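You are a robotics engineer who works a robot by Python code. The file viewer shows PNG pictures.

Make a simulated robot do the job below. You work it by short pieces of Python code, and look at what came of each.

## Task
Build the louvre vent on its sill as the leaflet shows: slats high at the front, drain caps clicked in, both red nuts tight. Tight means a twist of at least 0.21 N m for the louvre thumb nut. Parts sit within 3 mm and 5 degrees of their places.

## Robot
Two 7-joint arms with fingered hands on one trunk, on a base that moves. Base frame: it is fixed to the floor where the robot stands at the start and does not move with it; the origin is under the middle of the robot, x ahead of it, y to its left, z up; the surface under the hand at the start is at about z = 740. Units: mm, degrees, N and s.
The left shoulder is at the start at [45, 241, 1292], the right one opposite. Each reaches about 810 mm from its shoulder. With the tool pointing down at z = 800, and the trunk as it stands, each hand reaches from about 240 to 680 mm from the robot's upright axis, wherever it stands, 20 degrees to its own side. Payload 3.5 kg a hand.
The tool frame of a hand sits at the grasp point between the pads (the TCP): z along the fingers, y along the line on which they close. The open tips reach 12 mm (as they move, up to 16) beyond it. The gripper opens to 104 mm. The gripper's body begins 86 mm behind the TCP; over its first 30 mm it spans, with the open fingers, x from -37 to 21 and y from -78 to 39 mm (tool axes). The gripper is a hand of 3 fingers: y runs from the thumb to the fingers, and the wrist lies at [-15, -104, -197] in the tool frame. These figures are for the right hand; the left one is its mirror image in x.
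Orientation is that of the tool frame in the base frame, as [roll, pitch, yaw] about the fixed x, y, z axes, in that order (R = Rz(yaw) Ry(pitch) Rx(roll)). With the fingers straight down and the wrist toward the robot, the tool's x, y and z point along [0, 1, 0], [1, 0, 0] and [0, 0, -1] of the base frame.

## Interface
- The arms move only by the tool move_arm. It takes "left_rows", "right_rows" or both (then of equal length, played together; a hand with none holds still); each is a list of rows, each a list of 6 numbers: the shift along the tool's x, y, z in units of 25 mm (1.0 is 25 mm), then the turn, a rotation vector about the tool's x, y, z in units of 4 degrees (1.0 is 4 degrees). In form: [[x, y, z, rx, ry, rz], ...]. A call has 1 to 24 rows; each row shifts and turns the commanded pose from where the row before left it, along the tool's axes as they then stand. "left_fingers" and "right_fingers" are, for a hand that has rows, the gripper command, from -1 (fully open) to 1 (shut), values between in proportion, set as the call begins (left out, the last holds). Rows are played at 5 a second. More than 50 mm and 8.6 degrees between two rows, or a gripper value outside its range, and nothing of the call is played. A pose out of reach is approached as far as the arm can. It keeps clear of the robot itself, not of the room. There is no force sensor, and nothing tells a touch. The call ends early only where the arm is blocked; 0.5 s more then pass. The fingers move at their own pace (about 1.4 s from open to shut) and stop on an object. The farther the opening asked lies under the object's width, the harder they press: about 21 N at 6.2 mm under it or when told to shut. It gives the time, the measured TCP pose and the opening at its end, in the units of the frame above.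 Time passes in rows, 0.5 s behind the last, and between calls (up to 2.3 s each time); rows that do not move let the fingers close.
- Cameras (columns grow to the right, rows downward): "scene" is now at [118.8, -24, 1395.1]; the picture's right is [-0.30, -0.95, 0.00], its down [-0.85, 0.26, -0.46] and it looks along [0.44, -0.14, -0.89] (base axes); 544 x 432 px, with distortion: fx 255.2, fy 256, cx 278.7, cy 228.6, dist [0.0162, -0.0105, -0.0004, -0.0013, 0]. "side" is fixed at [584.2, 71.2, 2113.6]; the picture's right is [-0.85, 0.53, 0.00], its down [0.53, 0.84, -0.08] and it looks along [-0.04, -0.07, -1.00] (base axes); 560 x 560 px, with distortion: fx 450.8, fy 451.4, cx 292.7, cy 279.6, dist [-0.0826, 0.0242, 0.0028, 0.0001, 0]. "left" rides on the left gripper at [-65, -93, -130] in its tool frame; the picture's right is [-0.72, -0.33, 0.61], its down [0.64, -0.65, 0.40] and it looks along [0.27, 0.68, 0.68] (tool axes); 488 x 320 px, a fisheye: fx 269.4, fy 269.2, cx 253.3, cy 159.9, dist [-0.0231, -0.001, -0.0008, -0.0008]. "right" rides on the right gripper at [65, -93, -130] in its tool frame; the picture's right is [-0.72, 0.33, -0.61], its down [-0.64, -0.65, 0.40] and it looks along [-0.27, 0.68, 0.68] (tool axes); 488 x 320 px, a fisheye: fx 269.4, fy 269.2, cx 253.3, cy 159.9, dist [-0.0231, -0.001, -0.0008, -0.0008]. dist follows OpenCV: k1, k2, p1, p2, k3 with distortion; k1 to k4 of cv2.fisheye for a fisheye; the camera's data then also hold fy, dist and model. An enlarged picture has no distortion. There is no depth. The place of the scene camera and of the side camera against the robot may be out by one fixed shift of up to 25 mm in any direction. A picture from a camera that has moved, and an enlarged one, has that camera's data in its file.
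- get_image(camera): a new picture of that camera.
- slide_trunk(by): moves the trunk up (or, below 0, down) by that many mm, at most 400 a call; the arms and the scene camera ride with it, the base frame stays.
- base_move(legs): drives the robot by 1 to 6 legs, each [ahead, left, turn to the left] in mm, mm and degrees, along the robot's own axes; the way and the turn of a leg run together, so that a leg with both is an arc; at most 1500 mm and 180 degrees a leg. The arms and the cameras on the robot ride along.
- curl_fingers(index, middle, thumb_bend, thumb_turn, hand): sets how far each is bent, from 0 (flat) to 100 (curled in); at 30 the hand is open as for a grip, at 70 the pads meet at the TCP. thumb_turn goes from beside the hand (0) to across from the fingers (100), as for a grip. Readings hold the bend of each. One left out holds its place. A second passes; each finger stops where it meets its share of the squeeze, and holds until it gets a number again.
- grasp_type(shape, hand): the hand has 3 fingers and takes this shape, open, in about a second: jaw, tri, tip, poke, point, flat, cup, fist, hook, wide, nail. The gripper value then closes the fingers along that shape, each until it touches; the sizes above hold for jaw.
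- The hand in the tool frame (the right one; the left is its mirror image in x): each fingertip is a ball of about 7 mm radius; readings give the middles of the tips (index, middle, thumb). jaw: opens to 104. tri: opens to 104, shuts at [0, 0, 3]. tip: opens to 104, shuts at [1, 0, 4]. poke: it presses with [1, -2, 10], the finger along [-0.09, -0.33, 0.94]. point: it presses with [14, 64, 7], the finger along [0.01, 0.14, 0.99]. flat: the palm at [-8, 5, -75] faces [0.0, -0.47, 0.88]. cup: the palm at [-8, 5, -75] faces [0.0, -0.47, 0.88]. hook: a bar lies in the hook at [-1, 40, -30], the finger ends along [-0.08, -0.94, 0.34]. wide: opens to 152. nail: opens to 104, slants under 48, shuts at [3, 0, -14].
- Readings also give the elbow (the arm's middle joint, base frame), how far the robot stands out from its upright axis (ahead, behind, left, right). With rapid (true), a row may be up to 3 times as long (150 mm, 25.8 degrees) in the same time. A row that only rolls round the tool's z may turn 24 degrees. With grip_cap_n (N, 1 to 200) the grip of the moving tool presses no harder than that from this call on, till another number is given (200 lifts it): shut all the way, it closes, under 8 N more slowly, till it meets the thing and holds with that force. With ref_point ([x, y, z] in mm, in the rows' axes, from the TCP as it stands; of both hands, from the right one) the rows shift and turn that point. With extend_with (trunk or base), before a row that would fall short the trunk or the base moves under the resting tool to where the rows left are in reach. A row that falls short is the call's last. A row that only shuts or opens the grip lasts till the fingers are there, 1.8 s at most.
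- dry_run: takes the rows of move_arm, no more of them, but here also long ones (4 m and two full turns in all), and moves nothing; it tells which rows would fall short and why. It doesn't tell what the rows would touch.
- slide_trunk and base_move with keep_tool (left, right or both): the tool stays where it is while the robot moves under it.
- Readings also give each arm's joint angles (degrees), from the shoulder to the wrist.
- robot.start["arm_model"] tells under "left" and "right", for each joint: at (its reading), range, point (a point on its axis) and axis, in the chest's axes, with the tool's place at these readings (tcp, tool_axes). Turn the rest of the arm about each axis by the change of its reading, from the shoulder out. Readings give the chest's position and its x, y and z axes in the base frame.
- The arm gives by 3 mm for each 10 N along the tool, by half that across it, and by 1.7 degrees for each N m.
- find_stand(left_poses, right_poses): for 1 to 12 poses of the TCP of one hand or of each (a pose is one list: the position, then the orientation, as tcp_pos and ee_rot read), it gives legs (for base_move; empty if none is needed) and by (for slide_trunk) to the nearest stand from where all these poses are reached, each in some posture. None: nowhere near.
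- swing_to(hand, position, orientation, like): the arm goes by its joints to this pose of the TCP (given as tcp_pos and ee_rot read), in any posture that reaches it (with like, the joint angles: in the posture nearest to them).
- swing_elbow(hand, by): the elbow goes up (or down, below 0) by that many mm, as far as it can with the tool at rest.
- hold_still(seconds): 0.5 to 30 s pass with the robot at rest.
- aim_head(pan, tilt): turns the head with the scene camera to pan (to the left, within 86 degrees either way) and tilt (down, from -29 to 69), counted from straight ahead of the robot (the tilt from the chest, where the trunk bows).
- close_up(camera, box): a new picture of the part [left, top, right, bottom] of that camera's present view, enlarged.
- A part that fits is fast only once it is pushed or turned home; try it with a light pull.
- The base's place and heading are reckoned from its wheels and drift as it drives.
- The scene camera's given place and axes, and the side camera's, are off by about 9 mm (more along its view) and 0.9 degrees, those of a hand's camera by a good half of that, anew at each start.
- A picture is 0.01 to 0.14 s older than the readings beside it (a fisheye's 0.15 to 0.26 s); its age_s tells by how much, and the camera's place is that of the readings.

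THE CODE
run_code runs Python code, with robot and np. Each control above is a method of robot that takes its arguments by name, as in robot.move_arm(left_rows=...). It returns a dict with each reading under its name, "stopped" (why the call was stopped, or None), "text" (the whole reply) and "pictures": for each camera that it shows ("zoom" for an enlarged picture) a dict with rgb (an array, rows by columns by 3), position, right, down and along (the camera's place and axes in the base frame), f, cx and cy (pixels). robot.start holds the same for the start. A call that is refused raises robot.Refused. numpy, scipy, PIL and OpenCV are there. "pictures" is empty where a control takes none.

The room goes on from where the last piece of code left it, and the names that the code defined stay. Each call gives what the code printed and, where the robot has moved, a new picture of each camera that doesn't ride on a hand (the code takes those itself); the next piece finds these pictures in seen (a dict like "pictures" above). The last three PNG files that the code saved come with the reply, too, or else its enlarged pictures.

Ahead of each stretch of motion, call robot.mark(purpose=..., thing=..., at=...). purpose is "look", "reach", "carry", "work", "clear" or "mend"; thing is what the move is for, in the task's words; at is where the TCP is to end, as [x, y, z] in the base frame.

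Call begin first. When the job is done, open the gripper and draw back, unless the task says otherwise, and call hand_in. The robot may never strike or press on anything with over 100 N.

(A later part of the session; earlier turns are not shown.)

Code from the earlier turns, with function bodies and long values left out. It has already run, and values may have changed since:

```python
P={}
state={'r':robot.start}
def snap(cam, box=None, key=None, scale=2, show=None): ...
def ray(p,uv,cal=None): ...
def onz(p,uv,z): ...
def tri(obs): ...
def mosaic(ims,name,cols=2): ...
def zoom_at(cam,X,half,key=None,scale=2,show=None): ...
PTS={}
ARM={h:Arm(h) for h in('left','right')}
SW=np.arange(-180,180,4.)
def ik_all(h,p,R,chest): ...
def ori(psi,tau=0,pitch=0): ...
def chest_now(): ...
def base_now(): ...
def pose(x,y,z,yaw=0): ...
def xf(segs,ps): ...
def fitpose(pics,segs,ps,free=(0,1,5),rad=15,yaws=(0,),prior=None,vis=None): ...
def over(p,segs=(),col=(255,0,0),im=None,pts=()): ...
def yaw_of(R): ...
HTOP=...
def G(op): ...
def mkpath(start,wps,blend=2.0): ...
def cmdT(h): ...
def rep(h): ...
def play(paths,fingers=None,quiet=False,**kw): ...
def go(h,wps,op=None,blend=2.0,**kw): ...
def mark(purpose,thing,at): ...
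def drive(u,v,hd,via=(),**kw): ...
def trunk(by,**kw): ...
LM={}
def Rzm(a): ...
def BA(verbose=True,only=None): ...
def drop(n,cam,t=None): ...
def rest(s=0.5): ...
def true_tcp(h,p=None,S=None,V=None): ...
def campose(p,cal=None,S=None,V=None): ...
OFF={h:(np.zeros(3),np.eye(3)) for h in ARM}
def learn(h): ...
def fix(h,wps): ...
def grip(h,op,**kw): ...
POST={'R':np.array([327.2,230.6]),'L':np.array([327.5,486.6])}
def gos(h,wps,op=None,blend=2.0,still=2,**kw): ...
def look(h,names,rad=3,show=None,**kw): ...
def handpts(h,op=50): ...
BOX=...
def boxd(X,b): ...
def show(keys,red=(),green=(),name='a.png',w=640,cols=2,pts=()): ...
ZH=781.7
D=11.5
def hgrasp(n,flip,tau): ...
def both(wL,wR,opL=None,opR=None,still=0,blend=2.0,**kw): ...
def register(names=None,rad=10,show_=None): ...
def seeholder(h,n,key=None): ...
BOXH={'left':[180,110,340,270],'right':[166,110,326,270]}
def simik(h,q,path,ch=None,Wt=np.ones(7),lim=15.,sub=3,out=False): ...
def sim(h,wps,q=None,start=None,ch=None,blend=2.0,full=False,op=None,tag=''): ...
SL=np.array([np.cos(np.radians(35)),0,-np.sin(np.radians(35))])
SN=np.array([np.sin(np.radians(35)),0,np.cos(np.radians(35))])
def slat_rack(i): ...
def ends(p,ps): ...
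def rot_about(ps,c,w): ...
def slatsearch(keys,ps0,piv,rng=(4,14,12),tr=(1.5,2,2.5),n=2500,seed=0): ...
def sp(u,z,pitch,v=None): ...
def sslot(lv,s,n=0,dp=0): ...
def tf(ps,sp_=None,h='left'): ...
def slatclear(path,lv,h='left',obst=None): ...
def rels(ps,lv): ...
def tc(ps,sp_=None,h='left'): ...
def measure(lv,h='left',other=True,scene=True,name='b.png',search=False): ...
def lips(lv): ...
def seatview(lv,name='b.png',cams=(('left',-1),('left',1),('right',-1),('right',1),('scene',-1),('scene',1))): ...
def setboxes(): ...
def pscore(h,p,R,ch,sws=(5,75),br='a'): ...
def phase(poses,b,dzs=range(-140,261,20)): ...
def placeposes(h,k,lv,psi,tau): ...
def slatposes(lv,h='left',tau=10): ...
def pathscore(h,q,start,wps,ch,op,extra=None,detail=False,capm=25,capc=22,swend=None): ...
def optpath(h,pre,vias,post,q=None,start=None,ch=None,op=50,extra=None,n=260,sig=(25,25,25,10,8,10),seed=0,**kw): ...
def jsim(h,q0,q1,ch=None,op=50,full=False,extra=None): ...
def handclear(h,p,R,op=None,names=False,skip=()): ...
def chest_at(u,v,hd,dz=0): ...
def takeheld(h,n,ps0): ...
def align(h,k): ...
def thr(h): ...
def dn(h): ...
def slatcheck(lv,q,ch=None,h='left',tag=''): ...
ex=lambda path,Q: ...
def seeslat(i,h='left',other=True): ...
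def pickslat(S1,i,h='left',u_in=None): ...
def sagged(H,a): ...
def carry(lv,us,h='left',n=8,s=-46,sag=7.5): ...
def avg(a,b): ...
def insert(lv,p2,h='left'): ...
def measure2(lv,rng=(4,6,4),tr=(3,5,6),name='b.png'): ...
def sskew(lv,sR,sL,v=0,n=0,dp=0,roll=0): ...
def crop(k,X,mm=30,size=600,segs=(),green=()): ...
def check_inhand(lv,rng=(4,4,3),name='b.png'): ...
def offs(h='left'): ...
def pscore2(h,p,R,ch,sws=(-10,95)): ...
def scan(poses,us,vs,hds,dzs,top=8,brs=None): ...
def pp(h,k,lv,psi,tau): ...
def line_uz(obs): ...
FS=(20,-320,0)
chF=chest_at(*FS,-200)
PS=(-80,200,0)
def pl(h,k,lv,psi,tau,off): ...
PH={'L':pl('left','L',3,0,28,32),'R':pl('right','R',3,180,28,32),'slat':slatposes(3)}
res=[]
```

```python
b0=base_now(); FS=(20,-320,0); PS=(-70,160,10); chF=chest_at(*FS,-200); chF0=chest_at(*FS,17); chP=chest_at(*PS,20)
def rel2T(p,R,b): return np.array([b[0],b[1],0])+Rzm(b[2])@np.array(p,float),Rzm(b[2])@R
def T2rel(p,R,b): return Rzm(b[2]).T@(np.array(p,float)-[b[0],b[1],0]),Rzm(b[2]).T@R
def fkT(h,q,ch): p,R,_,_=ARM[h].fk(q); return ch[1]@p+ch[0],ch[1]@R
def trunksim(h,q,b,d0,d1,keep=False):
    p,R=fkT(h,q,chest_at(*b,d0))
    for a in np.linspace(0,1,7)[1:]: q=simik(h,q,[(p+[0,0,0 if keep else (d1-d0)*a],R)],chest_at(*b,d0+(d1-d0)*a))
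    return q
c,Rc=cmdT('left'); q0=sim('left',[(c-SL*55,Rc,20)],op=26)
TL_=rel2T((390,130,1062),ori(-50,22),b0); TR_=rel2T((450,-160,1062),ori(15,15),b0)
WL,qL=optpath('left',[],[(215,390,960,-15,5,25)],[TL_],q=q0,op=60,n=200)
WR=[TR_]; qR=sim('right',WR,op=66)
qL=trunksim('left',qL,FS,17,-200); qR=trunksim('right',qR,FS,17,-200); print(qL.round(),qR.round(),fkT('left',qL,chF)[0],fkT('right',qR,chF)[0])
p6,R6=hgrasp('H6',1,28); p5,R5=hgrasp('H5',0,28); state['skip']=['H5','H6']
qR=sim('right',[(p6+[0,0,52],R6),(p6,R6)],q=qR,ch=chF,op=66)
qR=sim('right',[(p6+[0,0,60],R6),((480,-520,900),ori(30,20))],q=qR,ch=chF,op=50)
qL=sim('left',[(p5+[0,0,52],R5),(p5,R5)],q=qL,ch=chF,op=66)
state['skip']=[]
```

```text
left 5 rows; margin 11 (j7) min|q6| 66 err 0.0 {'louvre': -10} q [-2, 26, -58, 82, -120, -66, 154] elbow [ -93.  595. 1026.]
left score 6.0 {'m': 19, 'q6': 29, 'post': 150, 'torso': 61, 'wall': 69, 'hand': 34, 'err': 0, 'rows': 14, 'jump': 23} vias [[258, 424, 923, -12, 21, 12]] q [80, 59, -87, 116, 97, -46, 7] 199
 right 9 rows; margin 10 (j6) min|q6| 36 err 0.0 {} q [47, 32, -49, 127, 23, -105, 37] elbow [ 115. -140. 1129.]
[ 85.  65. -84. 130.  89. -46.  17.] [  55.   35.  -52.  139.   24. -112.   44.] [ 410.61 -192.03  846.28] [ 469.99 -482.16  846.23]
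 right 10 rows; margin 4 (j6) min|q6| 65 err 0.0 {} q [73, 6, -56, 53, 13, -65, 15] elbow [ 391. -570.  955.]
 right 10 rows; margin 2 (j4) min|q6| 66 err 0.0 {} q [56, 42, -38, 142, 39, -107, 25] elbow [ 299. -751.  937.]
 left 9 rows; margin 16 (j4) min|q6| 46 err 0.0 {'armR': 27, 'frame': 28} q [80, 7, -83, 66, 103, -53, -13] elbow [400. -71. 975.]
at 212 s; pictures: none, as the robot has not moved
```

```python
def armpts(h,q,ch,op=66):
    p,R,pts,ax=ARM[h].fk(q); p=ch[1]@p+ch[0]; R=ch[1]@R; a=handpts(h,op); X=np.c_[p+a[:,:3]@R.T,a[:,3]]
    sh,el,wr=[ch[1]@pts[i]+ch[0] for i in (1,3,5)]; t=np.linspace(0,1,8)[:,None]
    return np.r_[X,np.c_[el+(wr-el)*t,np.full(8,45)],np.c_[sh+(el-sh)*t,np.full(8,58)]]
def armarm(qL,qR,ch):
    A=armpts('left',qL,ch); B=armpts('right',qR,ch); return (np.linalg.norm(A[:,None,:3]-B[None,:,:3],axis=2)-A[:,None,3]-B[None,:,3]).min()
def armbox(h,q,ch):
    A=armpts(h,q,ch)[-16:]; return {k:round(v) for k,v in {k:(boxd(A[:,:3],b)-A[:,3]).min() for k,b in BOX.items()}.items() if v<40}
def simboth(wL,wR,qL,qR,ch,op=66):
    Q={}
    for h,w,q in (('left',wL,qL),('right',wR,qR)):
        if w: sim(h,w,q=q,ch=ch,op=op); Q[h]=[x[0] for x in simik(h,q,mkpath(fkT(h,q,ch),w),ch,out=True)]
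        else: Q[h]=[q]
    n=max(map(len,Q.values())); g=lambda h,i:Q[h][min(i,len(Q[h])-1)]; bx={}
    for i in range(n):
        for h in Q:
            for k,v in armbox(h,g(h,i),ch).items(): bx[h[0]+k]=min(bx.get(h[0]+k,99),v)
    print('  arm-arm',[round(armarm(g('left',i),g('right',i),ch)) for i in range(0,n,2)],'end',round(armarm(Q['left'][-1],Q['right'][-1],ch)),bx); return Q['left'][-1],Q['right'][-1]
TL_=rel2T((500,150,1058),ori(-45,22),b0); TR_=rel2T(*T2rel(p6+[-15,0,52+217+10],R6,FS),b0); print(TL_[0],TR_[0])
WL,qL=optpath('left',[],[(258,424,930,-12,21,12)],[TL_],q=q0,op=60,n=200)
WR=[((400,90,960),ori(12,-10)),TR_]; qL,qR=simboth(WL,WR,q0,np.array(state['r']['right_joint angles']),chest_now())
qL=trunksim('left',qL,FS,17,-200); qR=trunksim('right',qR,FS,17,-200); print(qL.round(),qR.round(),fkT('left',qL,chF)[0],fkT('right',qR,chF)[0])
state['skip']=['H5','H6']
qL,qR=simboth(None,[(p6+[0,0,22],R6),(p6,R6)],qL,qR,chF)
qL,qR=simboth([((510,-300,835),ori(-60,26)),(p5+[0,0,52],R5)],[(p6+[0,0,60],R6),((690,-500,900),ori(25,20)),((630,-560,950),ori(35,10))],qL,qR,chF)
qL,qR=simboth([(p5,R5)],None,qL,qR,chF)
qL,qR=simboth([(p5+[0,0,50],R5),((500,-250,850),ori(-40,28))],None,qL,qR,chF)
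qL=trunksim('left',qL,FS,-200,20); qR=trunksim('right',qR,FS,-200,20); print(qL.round(),qR.round(),fkT('left',qL,chP)[0],fkT('right',qR,chP)[0])
qLp,qRp=qL,qR; state['skip']=[]
```

```text
[ 373.09  391.13 1058.  ] [ 591.98   94.98 1049.2 ]
left score 6.0 {'m': 20, 'q6': 32, 'post': 123, 'torso': 60, 'wall': 106, 'hand': 34, 'err': 0, 'rows': 15, 'jump': 23} vias [[277, 428, 903, -25, -8, 8]] q [62, 43, -56, 89, 92, -65, -4] 199
 left 15 rows; margin 20 (j7) min|q6| 32 err 0.0 {} q [62, 43, -57, 89, 92, -65, -4] elbow [ 126.  674. 1200.]
 right 11 rows; margin 23 (j2) min|q6| 35 err 0.0 {} q [77, 0, -59, 33, 23, -59, 8] elbow [ 210.   28. 1238.]
  arm-arm [241, 262, 276, 273, 274, 235, 179, 156] end 156 {}
[ 65.  51. -54. 105.  89. -63.   5.] [ 77.  12. -59.  66.  19. -76.  16.] [ 520.65 -172.27  842.24] [ 739.49 -468.46  833.34]
 right 4 rows; margin 30 (j2) min|q6| 64 err 0.0 {} q [75, 7, -61, 53, 16, -64, 17] elbow [ 394. -575.  962.]
  arm-arm [155, 153] end 154 {}
 left 8 rows; margin 29 (j2) min|q6| 64 err 0.0 {} q [75, 6, -65, 71, 88, -67, -5] elbow [393. -75. 959.]
 right 8 rows; margin 26 (j6) min|q6| 66 err 0.0 {} q [74, 40, -37, 99, 58, -89, 0] elbow [ 343. -742.  995.]
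  arm-arm [142, 99, 108, 127] end 121 {}
 left 4 rows; margin 27 (j2) min|q6| 63 err 0.0 {'frame': 28} q [70, 4, -66, 66, 87, -63, -12] elbow [382. -82. 938.]
  arm-arm [123, 142] end 146 {}
 left 8 rows; margin 28 (j2) min|q6| 60 err 0.0 {} q [65, 44, -57, 111, 80, -60, 24] elbow [316. 112. 961.]
  arm-arm [140, 145, 197, 257] end 267 {}
[ 62.  38. -60.  96.  85. -60.  15.] [ 72.  34. -41.  82.  57. -83.  -7.] [ 390.55  312.29 1070.  ] [ 572.41   29.57 1170.  ]
at 212 s; pictures: none, as the robot has not moved
```

```python
c,Rc=cmdT('left')
mark('clear','slat',c-SL*55)
play({'left':[(c,Rc)]*2+mkpath((c,Rc),[(c-SL*55,Rc,22)],1.0)},{'left':G(24)})
mark('reach','slat holder',p6)
both(WL,WR,opL=66,opR=66)
register(['sNR','bFR','H3','H7','bNR','sgNR','sgNL'])
ks=seatview(2,cams=(('scene',-1),('scene',1),('side',-1),('side',1)))
for lv in (1,2):
    p2,e,c=fitpose(['v0','v1'],None,sslot(lv,25),free=(0,1,2,3,4,5),rad=0,vis=ends,prior=(2,2,2,1,1,1)); print(lv,e,c); rels(p2,lv)
```

```text
left t=214.4 tcp [249.02 360.59 885.4 ] off cmd [-1.21  0.1   1.58] [-0.13  0.16 -0.18] open 23.5 q [-2, 26, -57, 82, -121, -65, 154] elbow [ -92.  593. 1026.] chest z 1309.1
left t=217.8 tcp [ 372.53  391.47 1058.7 ] off cmd [-0.56  0.34  0.7 ] [-0.07 -0.07 -0.36] open 66.5 q [62, 43, -55, 89, 92, -66, -4] elbow [ 124.  674. 1196.] chest z 1309.1
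right t=217.8 tcp [ 590.81   94.37 1049.4 ] off cmd [-1.17 -0.61  0.2 ] [ 0.23  0.26 -0.08] open 65.0 q [77, 0, -57, 32, 22, -59, 8] elbow [ 211.   27. 1239.] chest z 1309.1
scene {'sNR': ([-0.1, 0.7], np.float64(19.6), 'ok'), 'bFR': ([-0.4, -0.1], np.float64(27.1), 'ok'), 'H3': ([-0.3, -0.1], np.float64(26.9), 'ok')}
scene {'H7': ([-1.0, -0.2], np.float64(15.3), 'ok'), 'bNR': ([0.1, -0.5], np.float64(23.4), 'ok'), 'sgNR': ([-1.1, -0.5], np.float64(16.7), 'ok'), 'sgNL': ([-0.6, -0.6], np.float64(17.3), 'ok')}
stand 3 [0.19 1.28 0.27]
('scene', 217.8) [ 0.    0.    0.03  0.03 -0.03  0.  ]
rms 0.3 []
base [-127.2   241.26   -0.08]
1 0.16148969326018314 62
leading corners (s,n,v): right 25.9 -3.0 0.3  left 24.7 -2.3 0.3  turn (about normal, length, slot) [ 0.3   1.93 -0.17]
2 0.13730728674100576 97
leading corners (s,n,v): right 25.3 -0.7 -1.4  left 25.7 -1.3 -1.4  turn (about normal, length, slot) [-0.09  0.67  0.15]
at 218 s; pictures: scene, side, b.png
```

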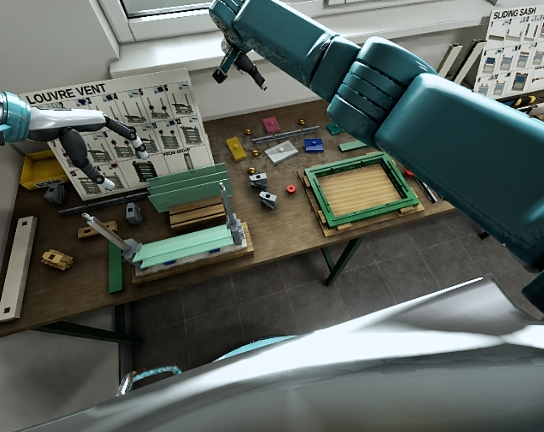

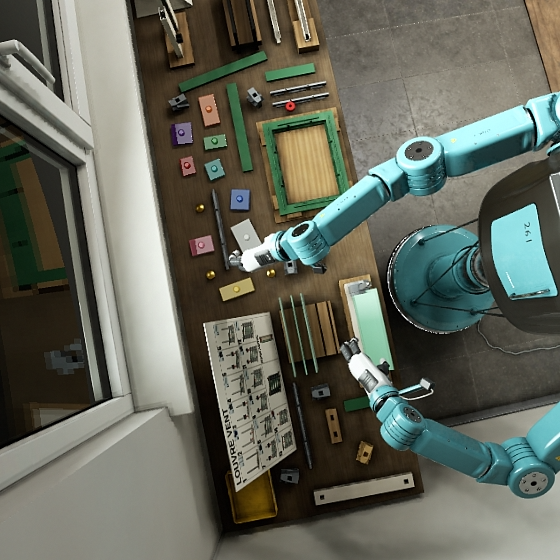

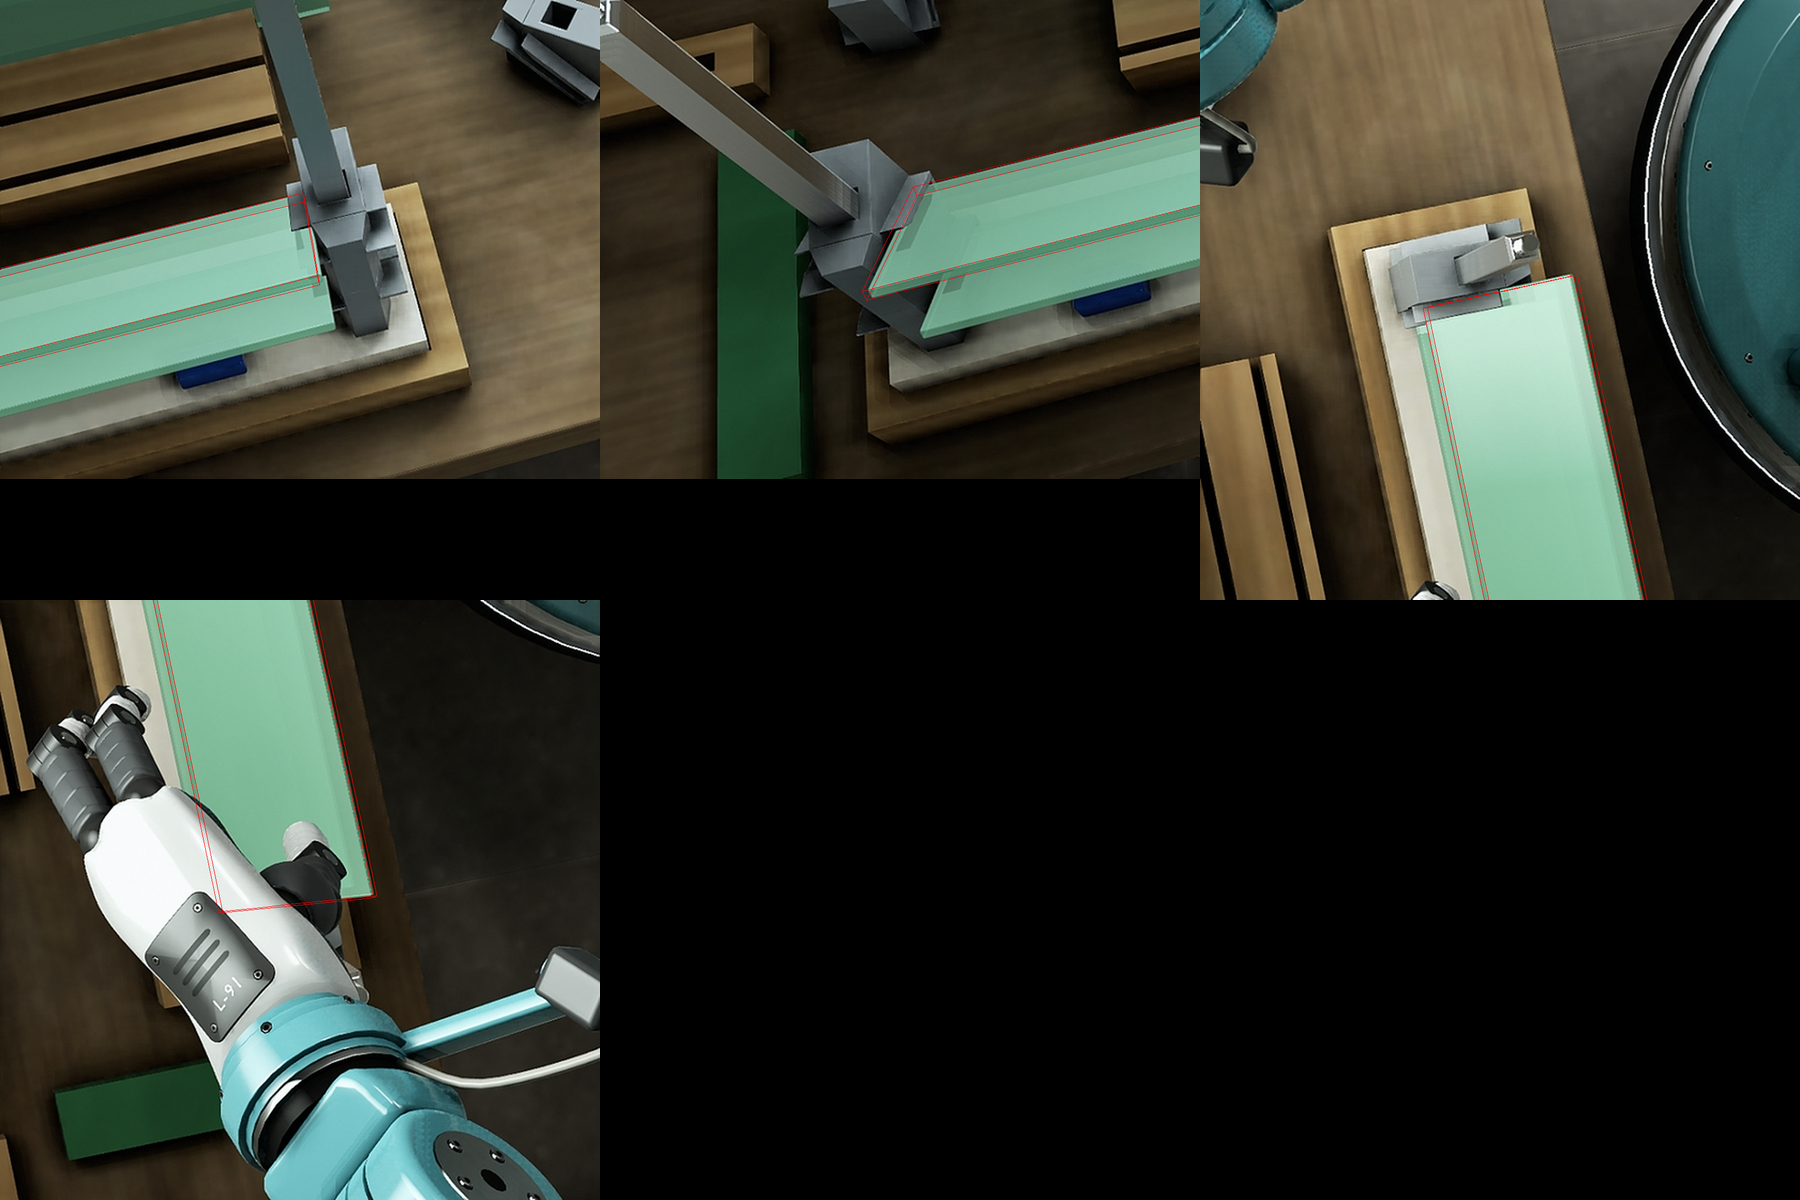

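```python
drive(*FS); rep('left'); rep('right')
p=snap('scene',None,'sc',2); show(['sc'],[s for n in ('H5','H6','H2','H3') for s in xf(LM[n][0],pose(*PTS[n],LM[n][1]))],name='a.png',w=1088,cols=1)
```

```text
legs [[147.6, -561.2, 0.1]] stopped None base [  22.32 -311.29    0.02] stand 4
left t=221.2 tcp [ 518.76 -161.64 1058.  ] off cmd [0. 0. 0.] [0. 0. 0.] open 66.5 q [62, 43, -55, 89, 91, -66, -4] elbow [ 271.  119. 1196.] chest z 1309.1
right t=221.2 tcp [ 739.64 -455.03 1049.8 ] off cmd [0. 0. 0.] [0. 0. 0.] open 65.0 q [77, 0, -57, 32, 22, -59, 8] elbow [ 357. -524. 1236.] chest z 1309.1
at 221 s; pictures: scene, side, a.png
```

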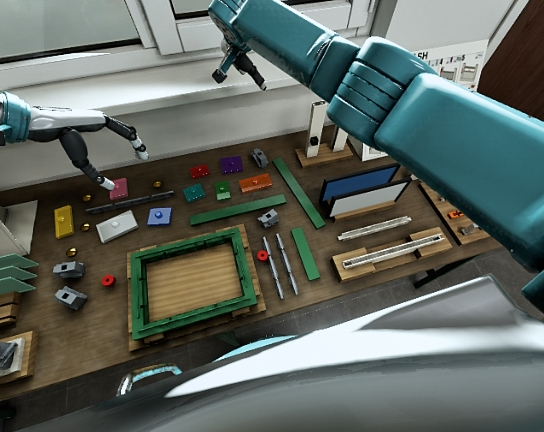

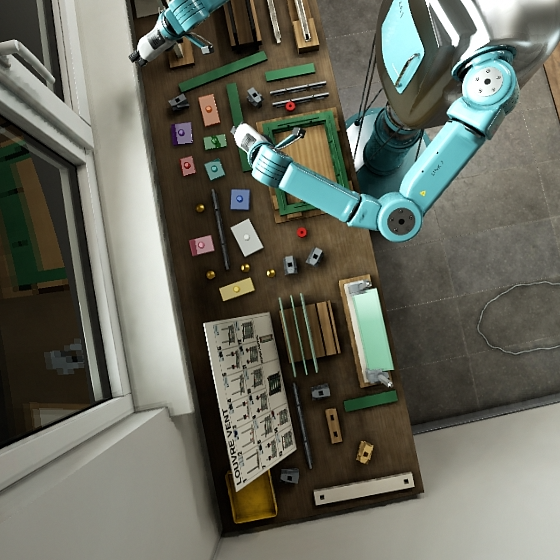

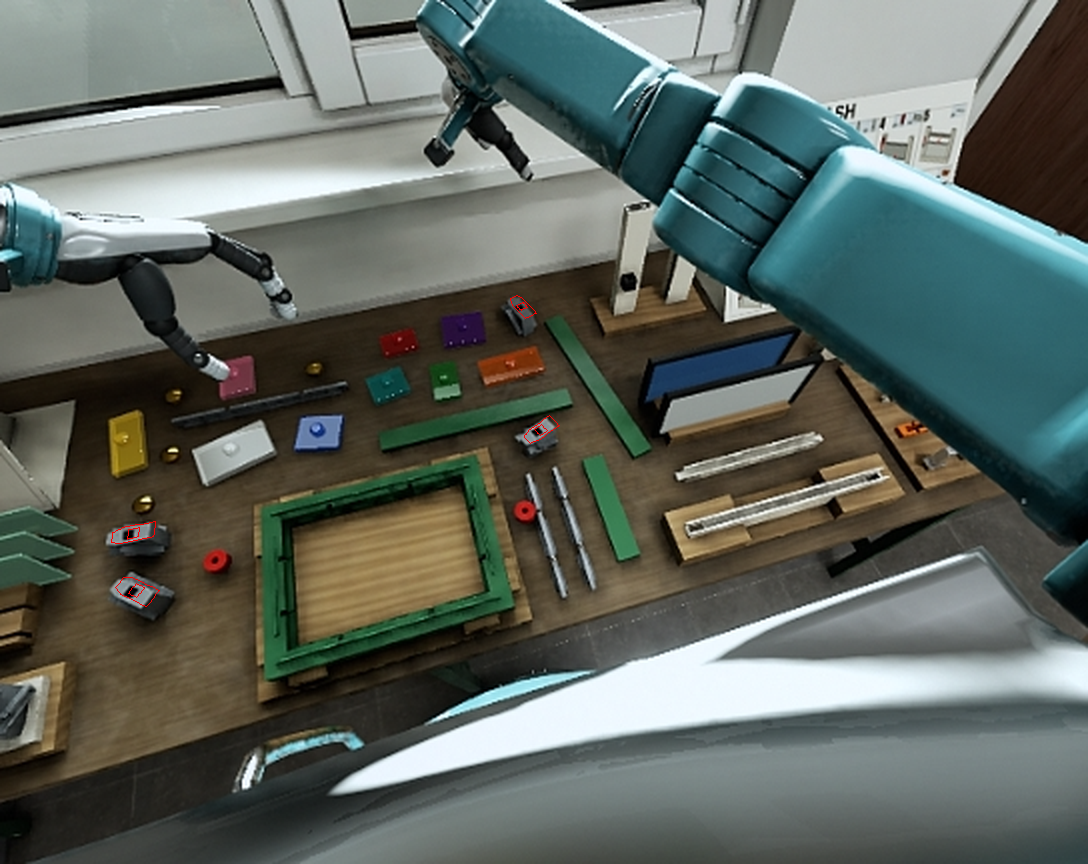

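```python
register(['H5','H3','H2','H6','bFR','bNR','sNR']); look('right',['H6']); learn('right')
zoom_at('side',(150,-300,900),100,'z3',2,'a.png'); snap('right',None,'r1',2,'b.png')
zoom_at('side',(790,-440,1000),60,'z4',2,'c.png')
t,R=true_tcp('right'); a=handpts('right',66); X=t+a[:,:3]@R.T; print((X[:,0]+a[:,3]).max(), state['r']['stands out'])
```

```text
scene {'H5': ([-2.0, 5.9], np.float64(19.8), 'ok'), 'H3': ([-0.9, 6.0], np.float64(24.6), 'ok'), 'H2': ([-0.8, 6.0], np.float64(27.3), 'ok')}
scene {'H6': ([-0.0, 0.2], np.float64(12.0), 'ok'), 'bFR': ([-0.4, 0.5], np.float64(20.1), 'ok'), 'bNR': ([0.0, 0.5], np.float64(16.9), 'ok'), 'sNR': ([-2.7, 1.0], np.float64(8.5), 'ok')}
stand 4 [ 2.29 -4.77  0.34]
('scene', 221.2) [ 0.   -0.   -0.09 -0.07  0.    0.  ]
rms 0.97 [('sNR', ('scene', 221.2), 2.5)]
base [  23.78 -316.94    0.09]
right {'H6': ([-0.7, 0.9], np.float64(14.1), 'ok')}
right true-cmd [ 0.69 -0.59  0.13] [-0.01 -0.15  0.01]
801.5514488728742 [784.0, 240.0, 506.0, 303.0]
at 221 s; pictures: a.png, b.png, c.png
```

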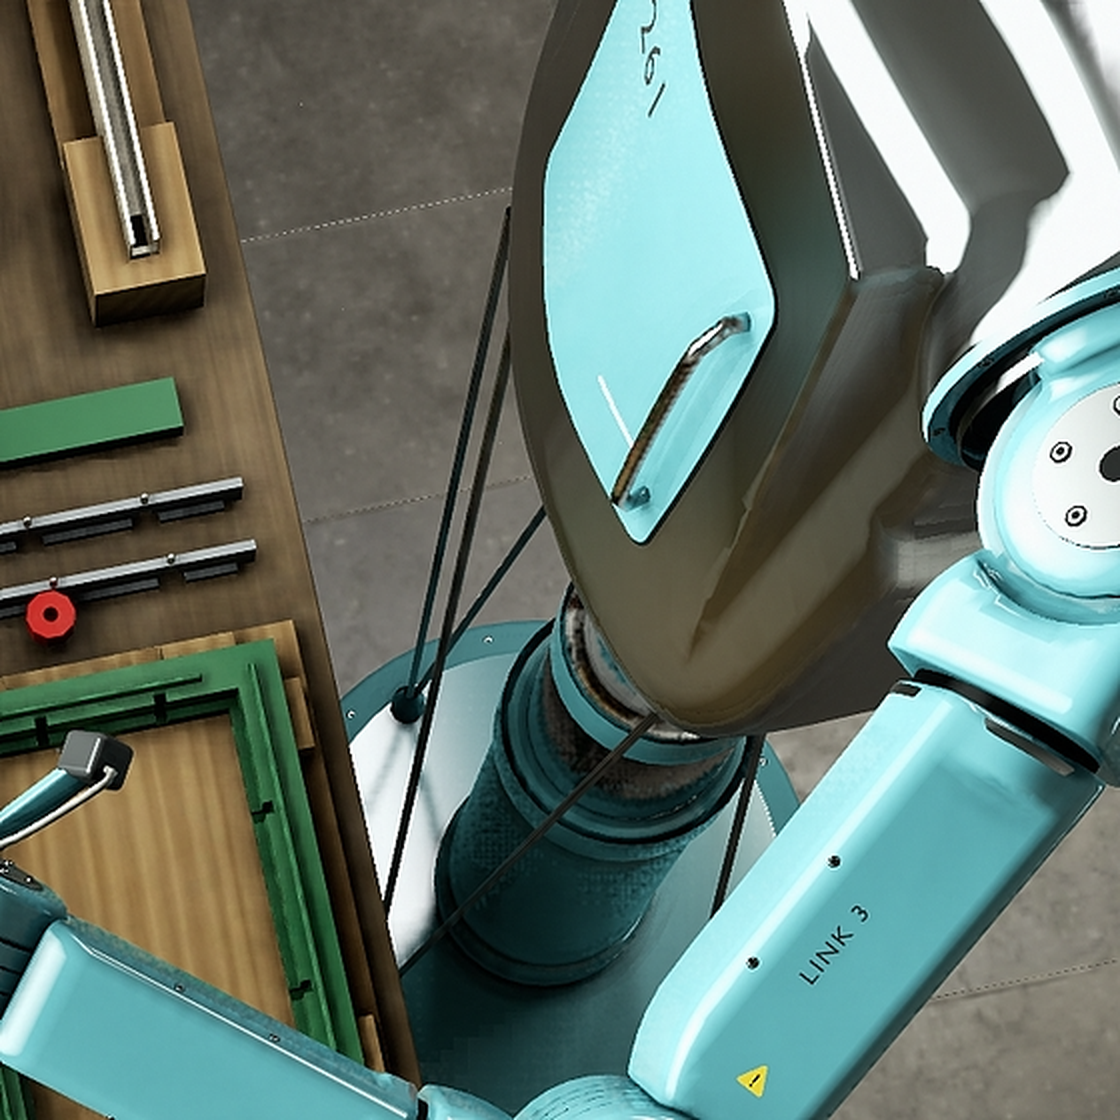

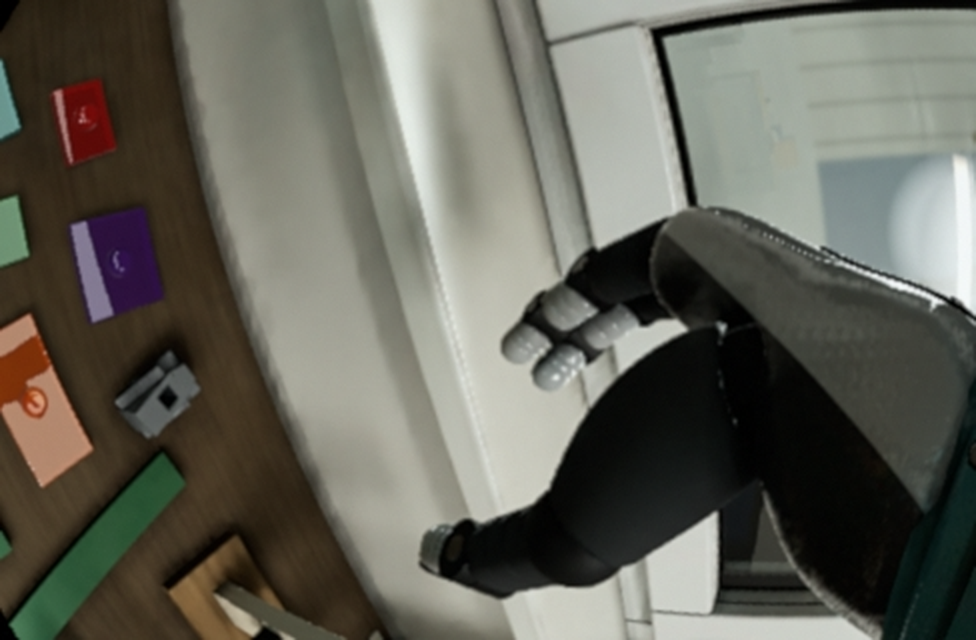

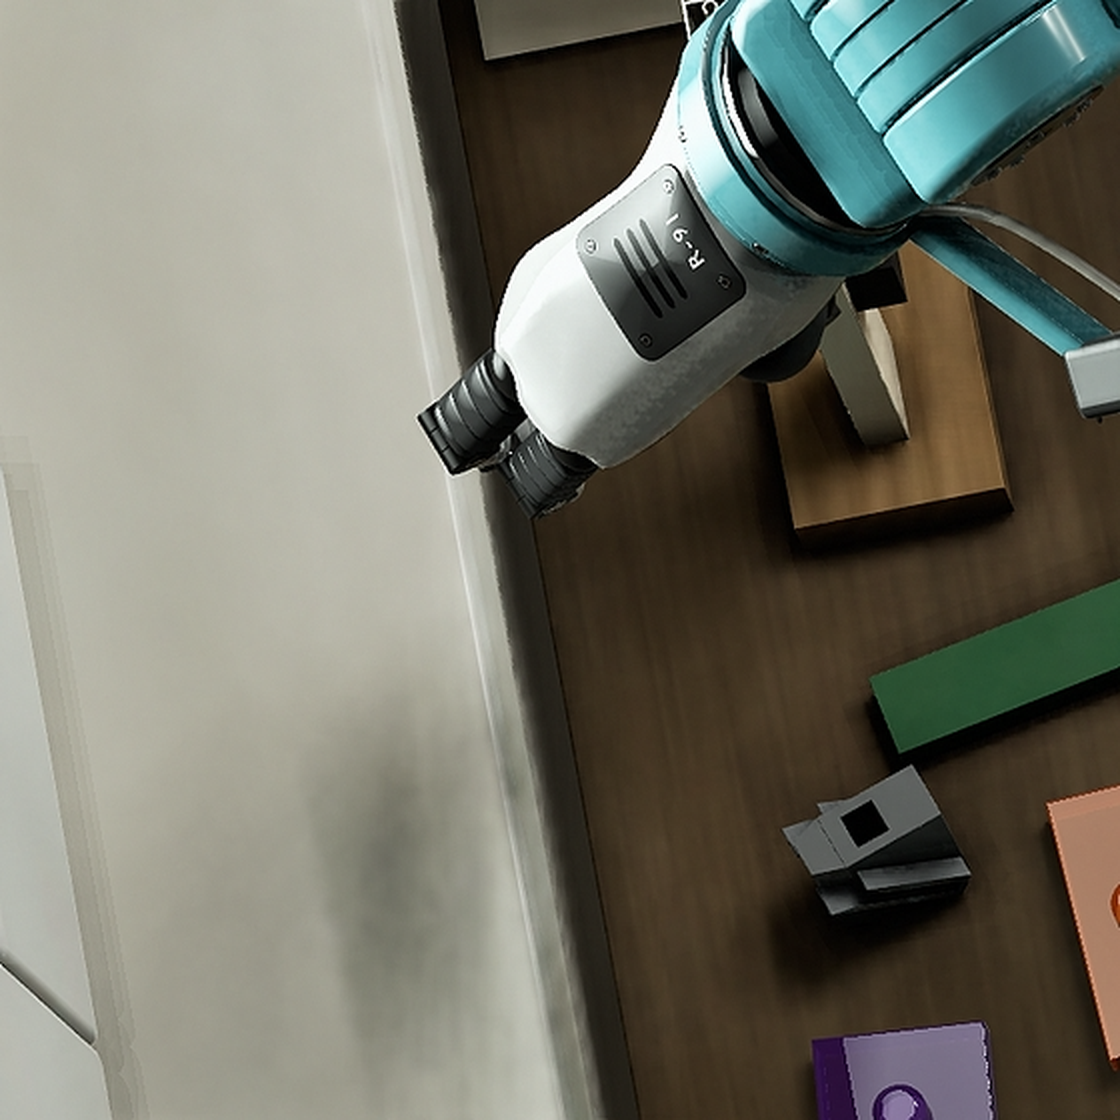

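```python
drop('sNR','scene'); BA(False,only=[('scene',state['r']['time_s'])])
c,Rc=cmdT('right'); mark('reach','slat holder',p6)
go('right',[(np.array([c[0]-24,-462,c[2]-6]),Rc,20)],blend=1.0)
trunk(-210); rest(0.5); rep('left'); rep('right'); print(chest_now()[0],chest_at(*base_now(),-193)[0])
register(['H5','H3','H2','H6']); i2=look('right',['H6']); i1=look('left',['H5','H6'])
psR=seeholder('right','H6'); learn('right')
snap('right',None,'r1',2,'b.png'); zoom_at('side',(150,-300,900),100,'z3',2,'a.png')
```

```text
right t=223.0 tcp [ 717.99 -462.56 1043.6 ] off cmd [ 0.64 -0.56 -0.2 ] [ 0.   0.  -0.1] open 65.0 q [72, 6, -58, 50, 20, -67, 12] elbow [ 353. -562. 1212.] chest z 1309.4
trunk None [-12.4, -328.7, 1099.9] [0.9127, -0.339, -0.2282] [-193.0, 561.0]
left t=226.7 tcp [ 521.09 -167.82  848.8 ] off cmd [ 0.82 -0.76  0.2 ] [0.07 0.07 0.06] open 66.5 q [55, 44, -37, 107, 82, -74, 4] elbow [293. 124. 938.] chest z 1099.8
right t=226.7 tcp [ 717.24 -462.85  832.8 ] off cmd [-0.92 -1.52 -2.6 ] [-0.03  0.08  0.05] open 65.0 q [64, 6, -38, 76, 2, -83, 4] elbow [ 375. -573.  924.] chest z 1099.8
[ 106.28 -316.52 1099.8 ] [ 102.34 -317.95 1100.3 ]
scene {'H5': ([-0.3, 0.1], np.float64(23.0), 'ok')}
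scene {'H6': ([-0.4, -1.5], np.float64(12.4), 'ok')}
stand 4 [ 2.16 -5.52  0.36]
('scene', 226.7) [ 0.   -0.    0.04 -0.01 -0.01  0.  ]
rms 0.0 []
base [  24.09 -318.15    0.11]
right {'H6': ([-1.4, -0.0], np.float64(11.3), 'ok')}
left {'H5': ([-0.6, -0.4], np.float64(14.5), 'ok'), 'H6': ([-0.9, -0.1], np.float64(13.5), 'ok')}
right H6 seen at [-0.19 -0.05  0.  ] -0.0 0.14 124
right true-cmd [ 0.47 -0.74 -1.31] [ 0.04 -0.03  0.05]
at 227 s; pictures: scene, side, b.png, a.png
```

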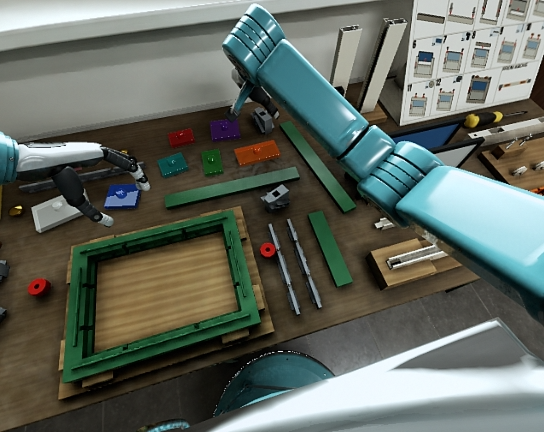

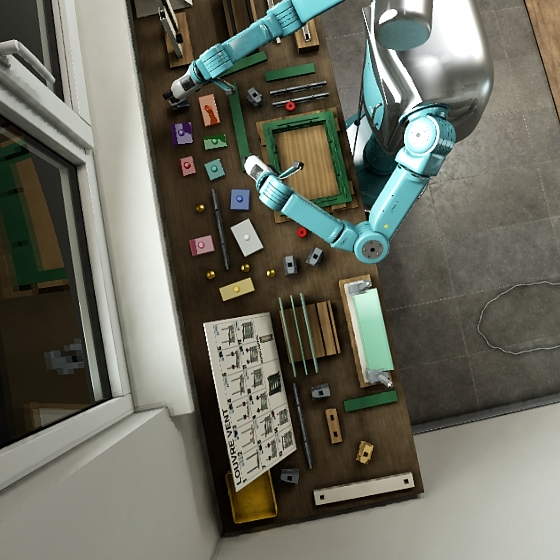

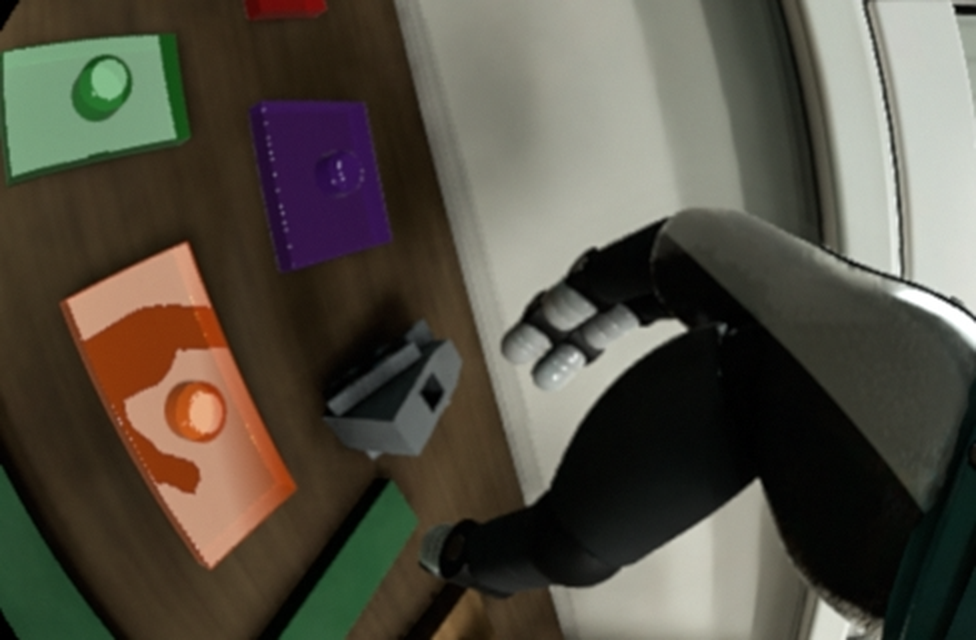

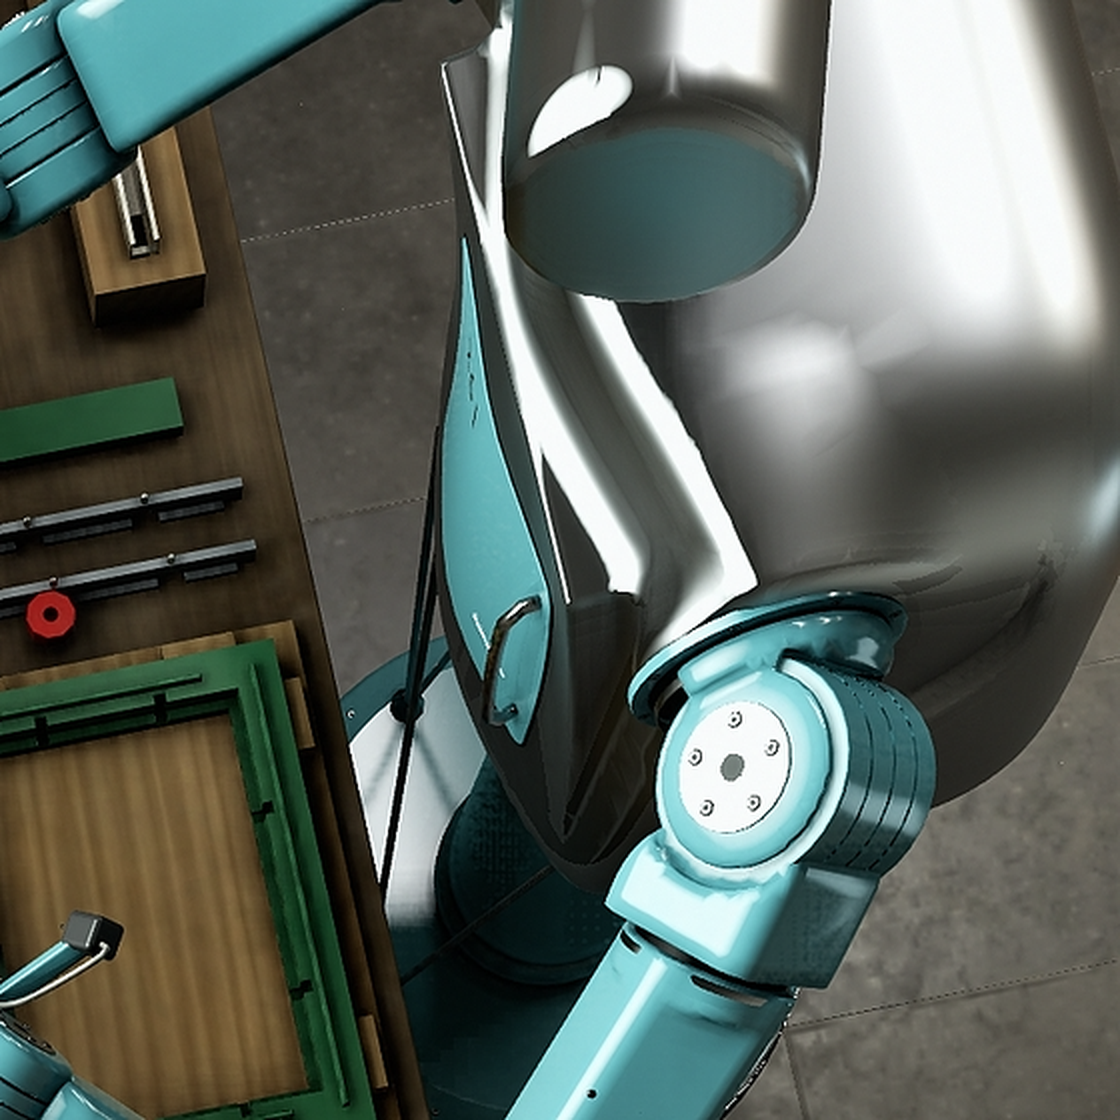

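```python
psi=yaw_of(psR[1])+180; RR=ori(psi,28); gR=np.r_[psR[0][:2],ZH-D]+Rzm(psi)@[0.5,4.0,0]
OFF['right']=(np.array([-0.3,0.6,0.8]),np.eye(3))
W=fix('right',[(gR+[-2,0,36],RR,30),(gR+[0,0,20],RR,18),(gR,RR,10)]); state['skip']=['H6']
simboth(None,W,np.array(state['r']['left_joint angles']),np.array(state['r']['right_joint angles']),chest_now()); state['skip']=[]
gos('right',W,blend=1.5,still=1)
look('right',['H6']); snap('right',BOXH['right'],'rightG',2); zoom_at('left',gR,41,'x1',2); zoom_at('scene',gR,46,'x2',2); zoom_at('side',gR,47,'x3',2)
show(['rightG','x1','x2','x3'],xf(HTOP,psR),name='a.png',w=700); print(state['r']['right_fingertips']); t,R=true_tcp('right'); print([psR[1].T@(t+R@np.array(f)-psR[0]) for f in state['r']['right_fingertips']])
```

```text
right 7 rows; margin 25 (j2) min|q6| 67 err 0.0 {} q [66, 2, -39, 56, 0, -67, 6] elbow [ 381. -549.  931.]
  arm-arm [151, 152, 154, 155] end 155 {}
right t=228.3 tcp [ 752.45 -462.25  769.  ] off cmd [-0.71 -1.03 -2.  ] [-0.12  0.05  0.09] open 65.0 q [66, 2, -39, 56, -1, -67, 6] elbow [ 383. -550.  931.] chest z 1099.8
right {'H6': ([-3.0, 1.9], np.float64(13.4), 'ok')}
[[5.9, 40.3, 4.2], [-11.5, 39.2, 4.4], [0.7, -40.8, 2.4]]
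[array([-40.64,  -6.94, -17.92]), array([-39.56,   8.51,  -9.9 ]), array([ 40.45,  -3.15, -13.74])]
at 228 s; pictures: scene, side, a.png
```

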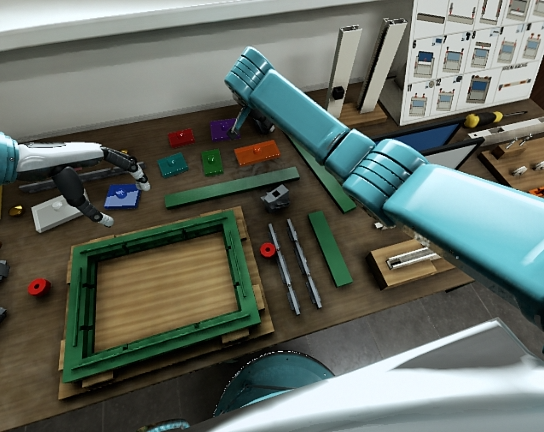

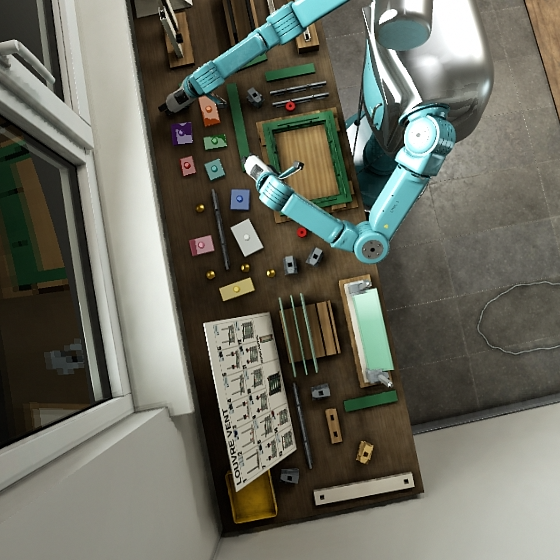

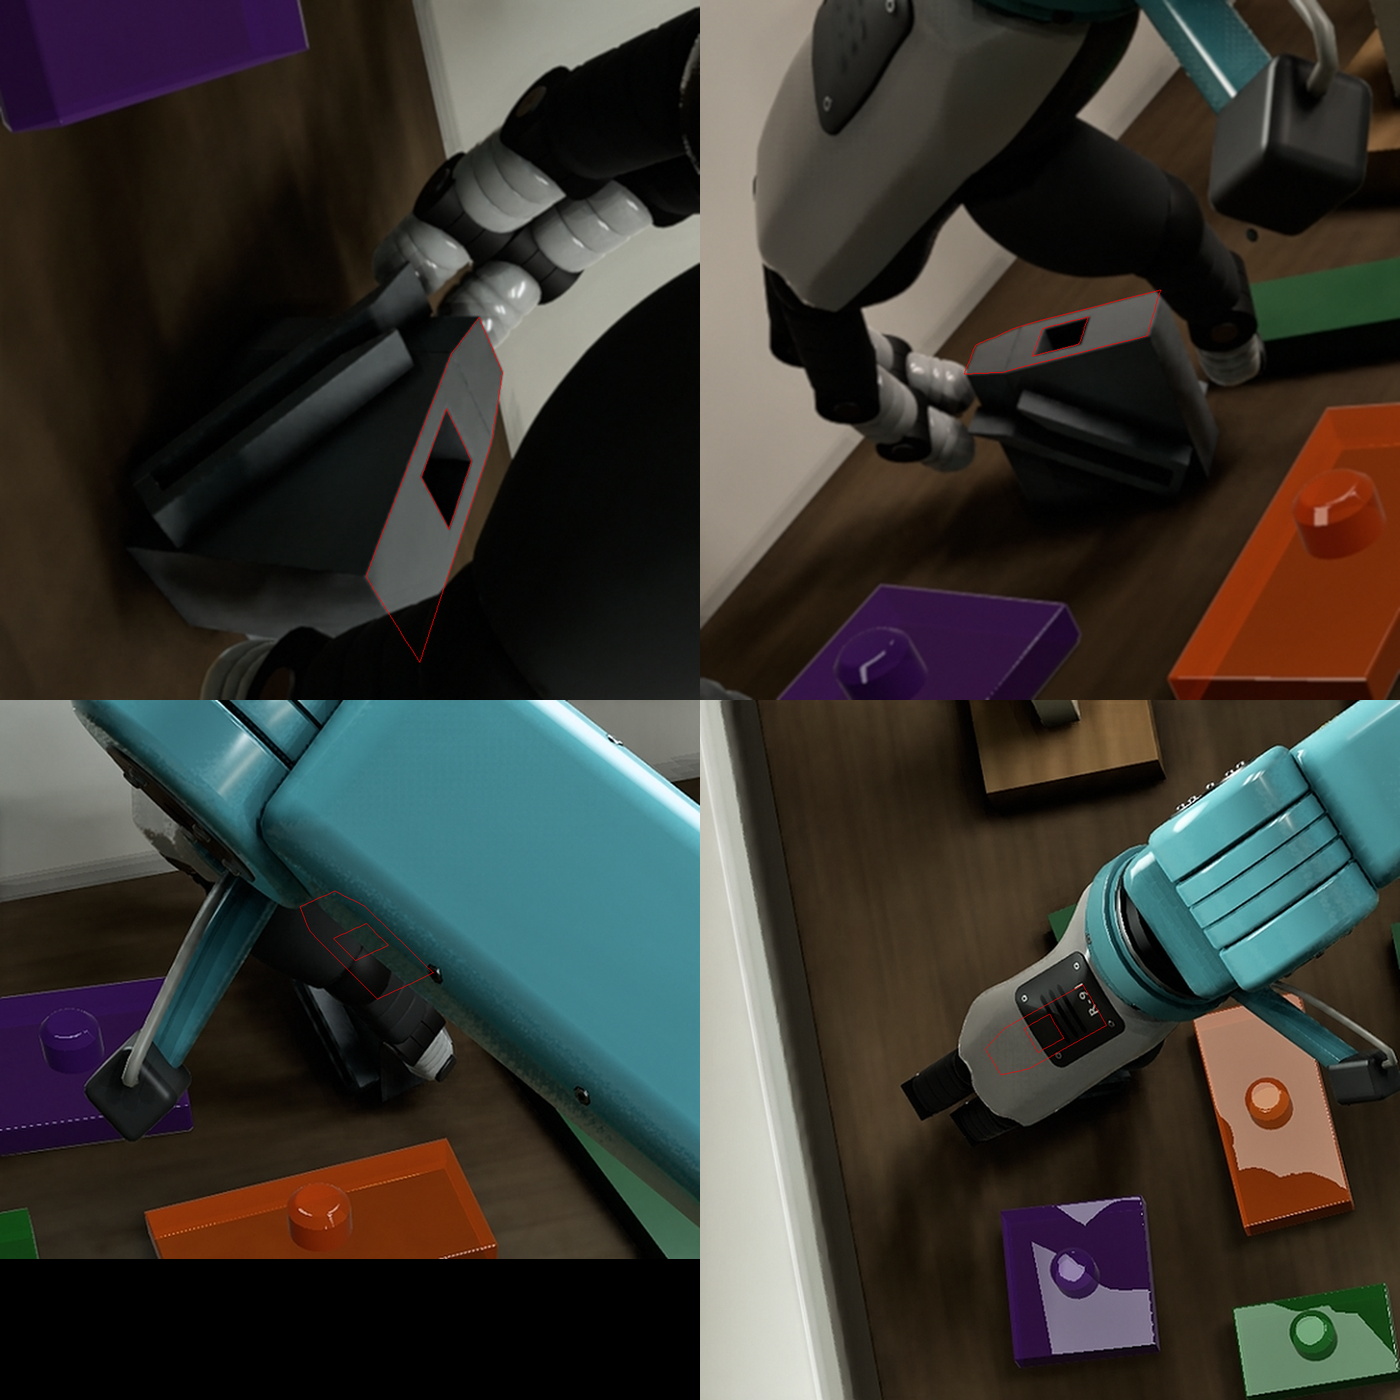

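```python
grip('right',0,grip_cap_n=11); rest(0.5); print(state['r']['right_fingertips'],state['r']['right_opening'])
def fin(y,sg=1):
    P_=lambda s,n:np.array([0,y,-21.])+SL*s+SN*n
    return [(P_(-9,5.5),P_(27,5.5)),(P_(-9,2.5),P_(24,2.5)),(P_(-19,-2.5),P_(24,-2.5)),(P_(-19,-5.5),P_(27,-5.5))]
def hvis(p,ps):
    c=ps[1].T@(campose(p)[0]-ps[0]); sy=np.sign(c[1]); S=[s for s in HTOP]
    if abs(c[1])>25:
        S+=fin(19*sy)[:2]+[fin(19*sy)[3]]
        if c[0]>26: S+=[(np.array([26,11*sy,0.]),np.array([26,11*sy,-30.])),(np.array([26,-11,-42.]),np.array([26,11,-42.]))]
    return S
p=snap('right',BOXH['right'],'rightG',2); zoom_at('left',gR,41,'x1',2)
t,R=true_tcp('right',p)
for ks in (['rightG'],['x1']):
    ps,e,c=fitpose(ks,HTOP,psR,free=(0,1,5),rad=25,yaws=(-3,0,3)); print(ks,ps[0]-psR[0],yaw_of(ps[1])-yaw_of(psR[1]),e,c)
    if ks==['rightG']: ps1=ps
mosaic([over('rightG',xf(hvis(P['rightG'],ps1),ps1)).resize((900,900)),over('x1',xf(hvis(P['x1'],ps),ps)).resize((900,900))],'a.png',2)
```

```text
right t=229.8 tcp [ 752.62 -462.4   769.  ] off cmd [-0.55 -1.18 -2.  ] [-0.12  0.05  0.09] open 46.6 q [66, 2, -39, 56, -1, -67, 6] elbow [ 383. -550.  931.] chest z 1099.8
[[5.9, 28.1, 4.7], [-11.6, 30.3, 4.0], [0.0, -32.9, 3.2]] 46.5
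['rightG'] [-2.5   0.53  0.  ] -2.967045911513054 0.19323583267125385 90
['x1'] [-1.51 -0.85  0.  ] -3.1608246874631902 0.40245341903148035 74
at 230 s; pictures: scene, side, a.png
```

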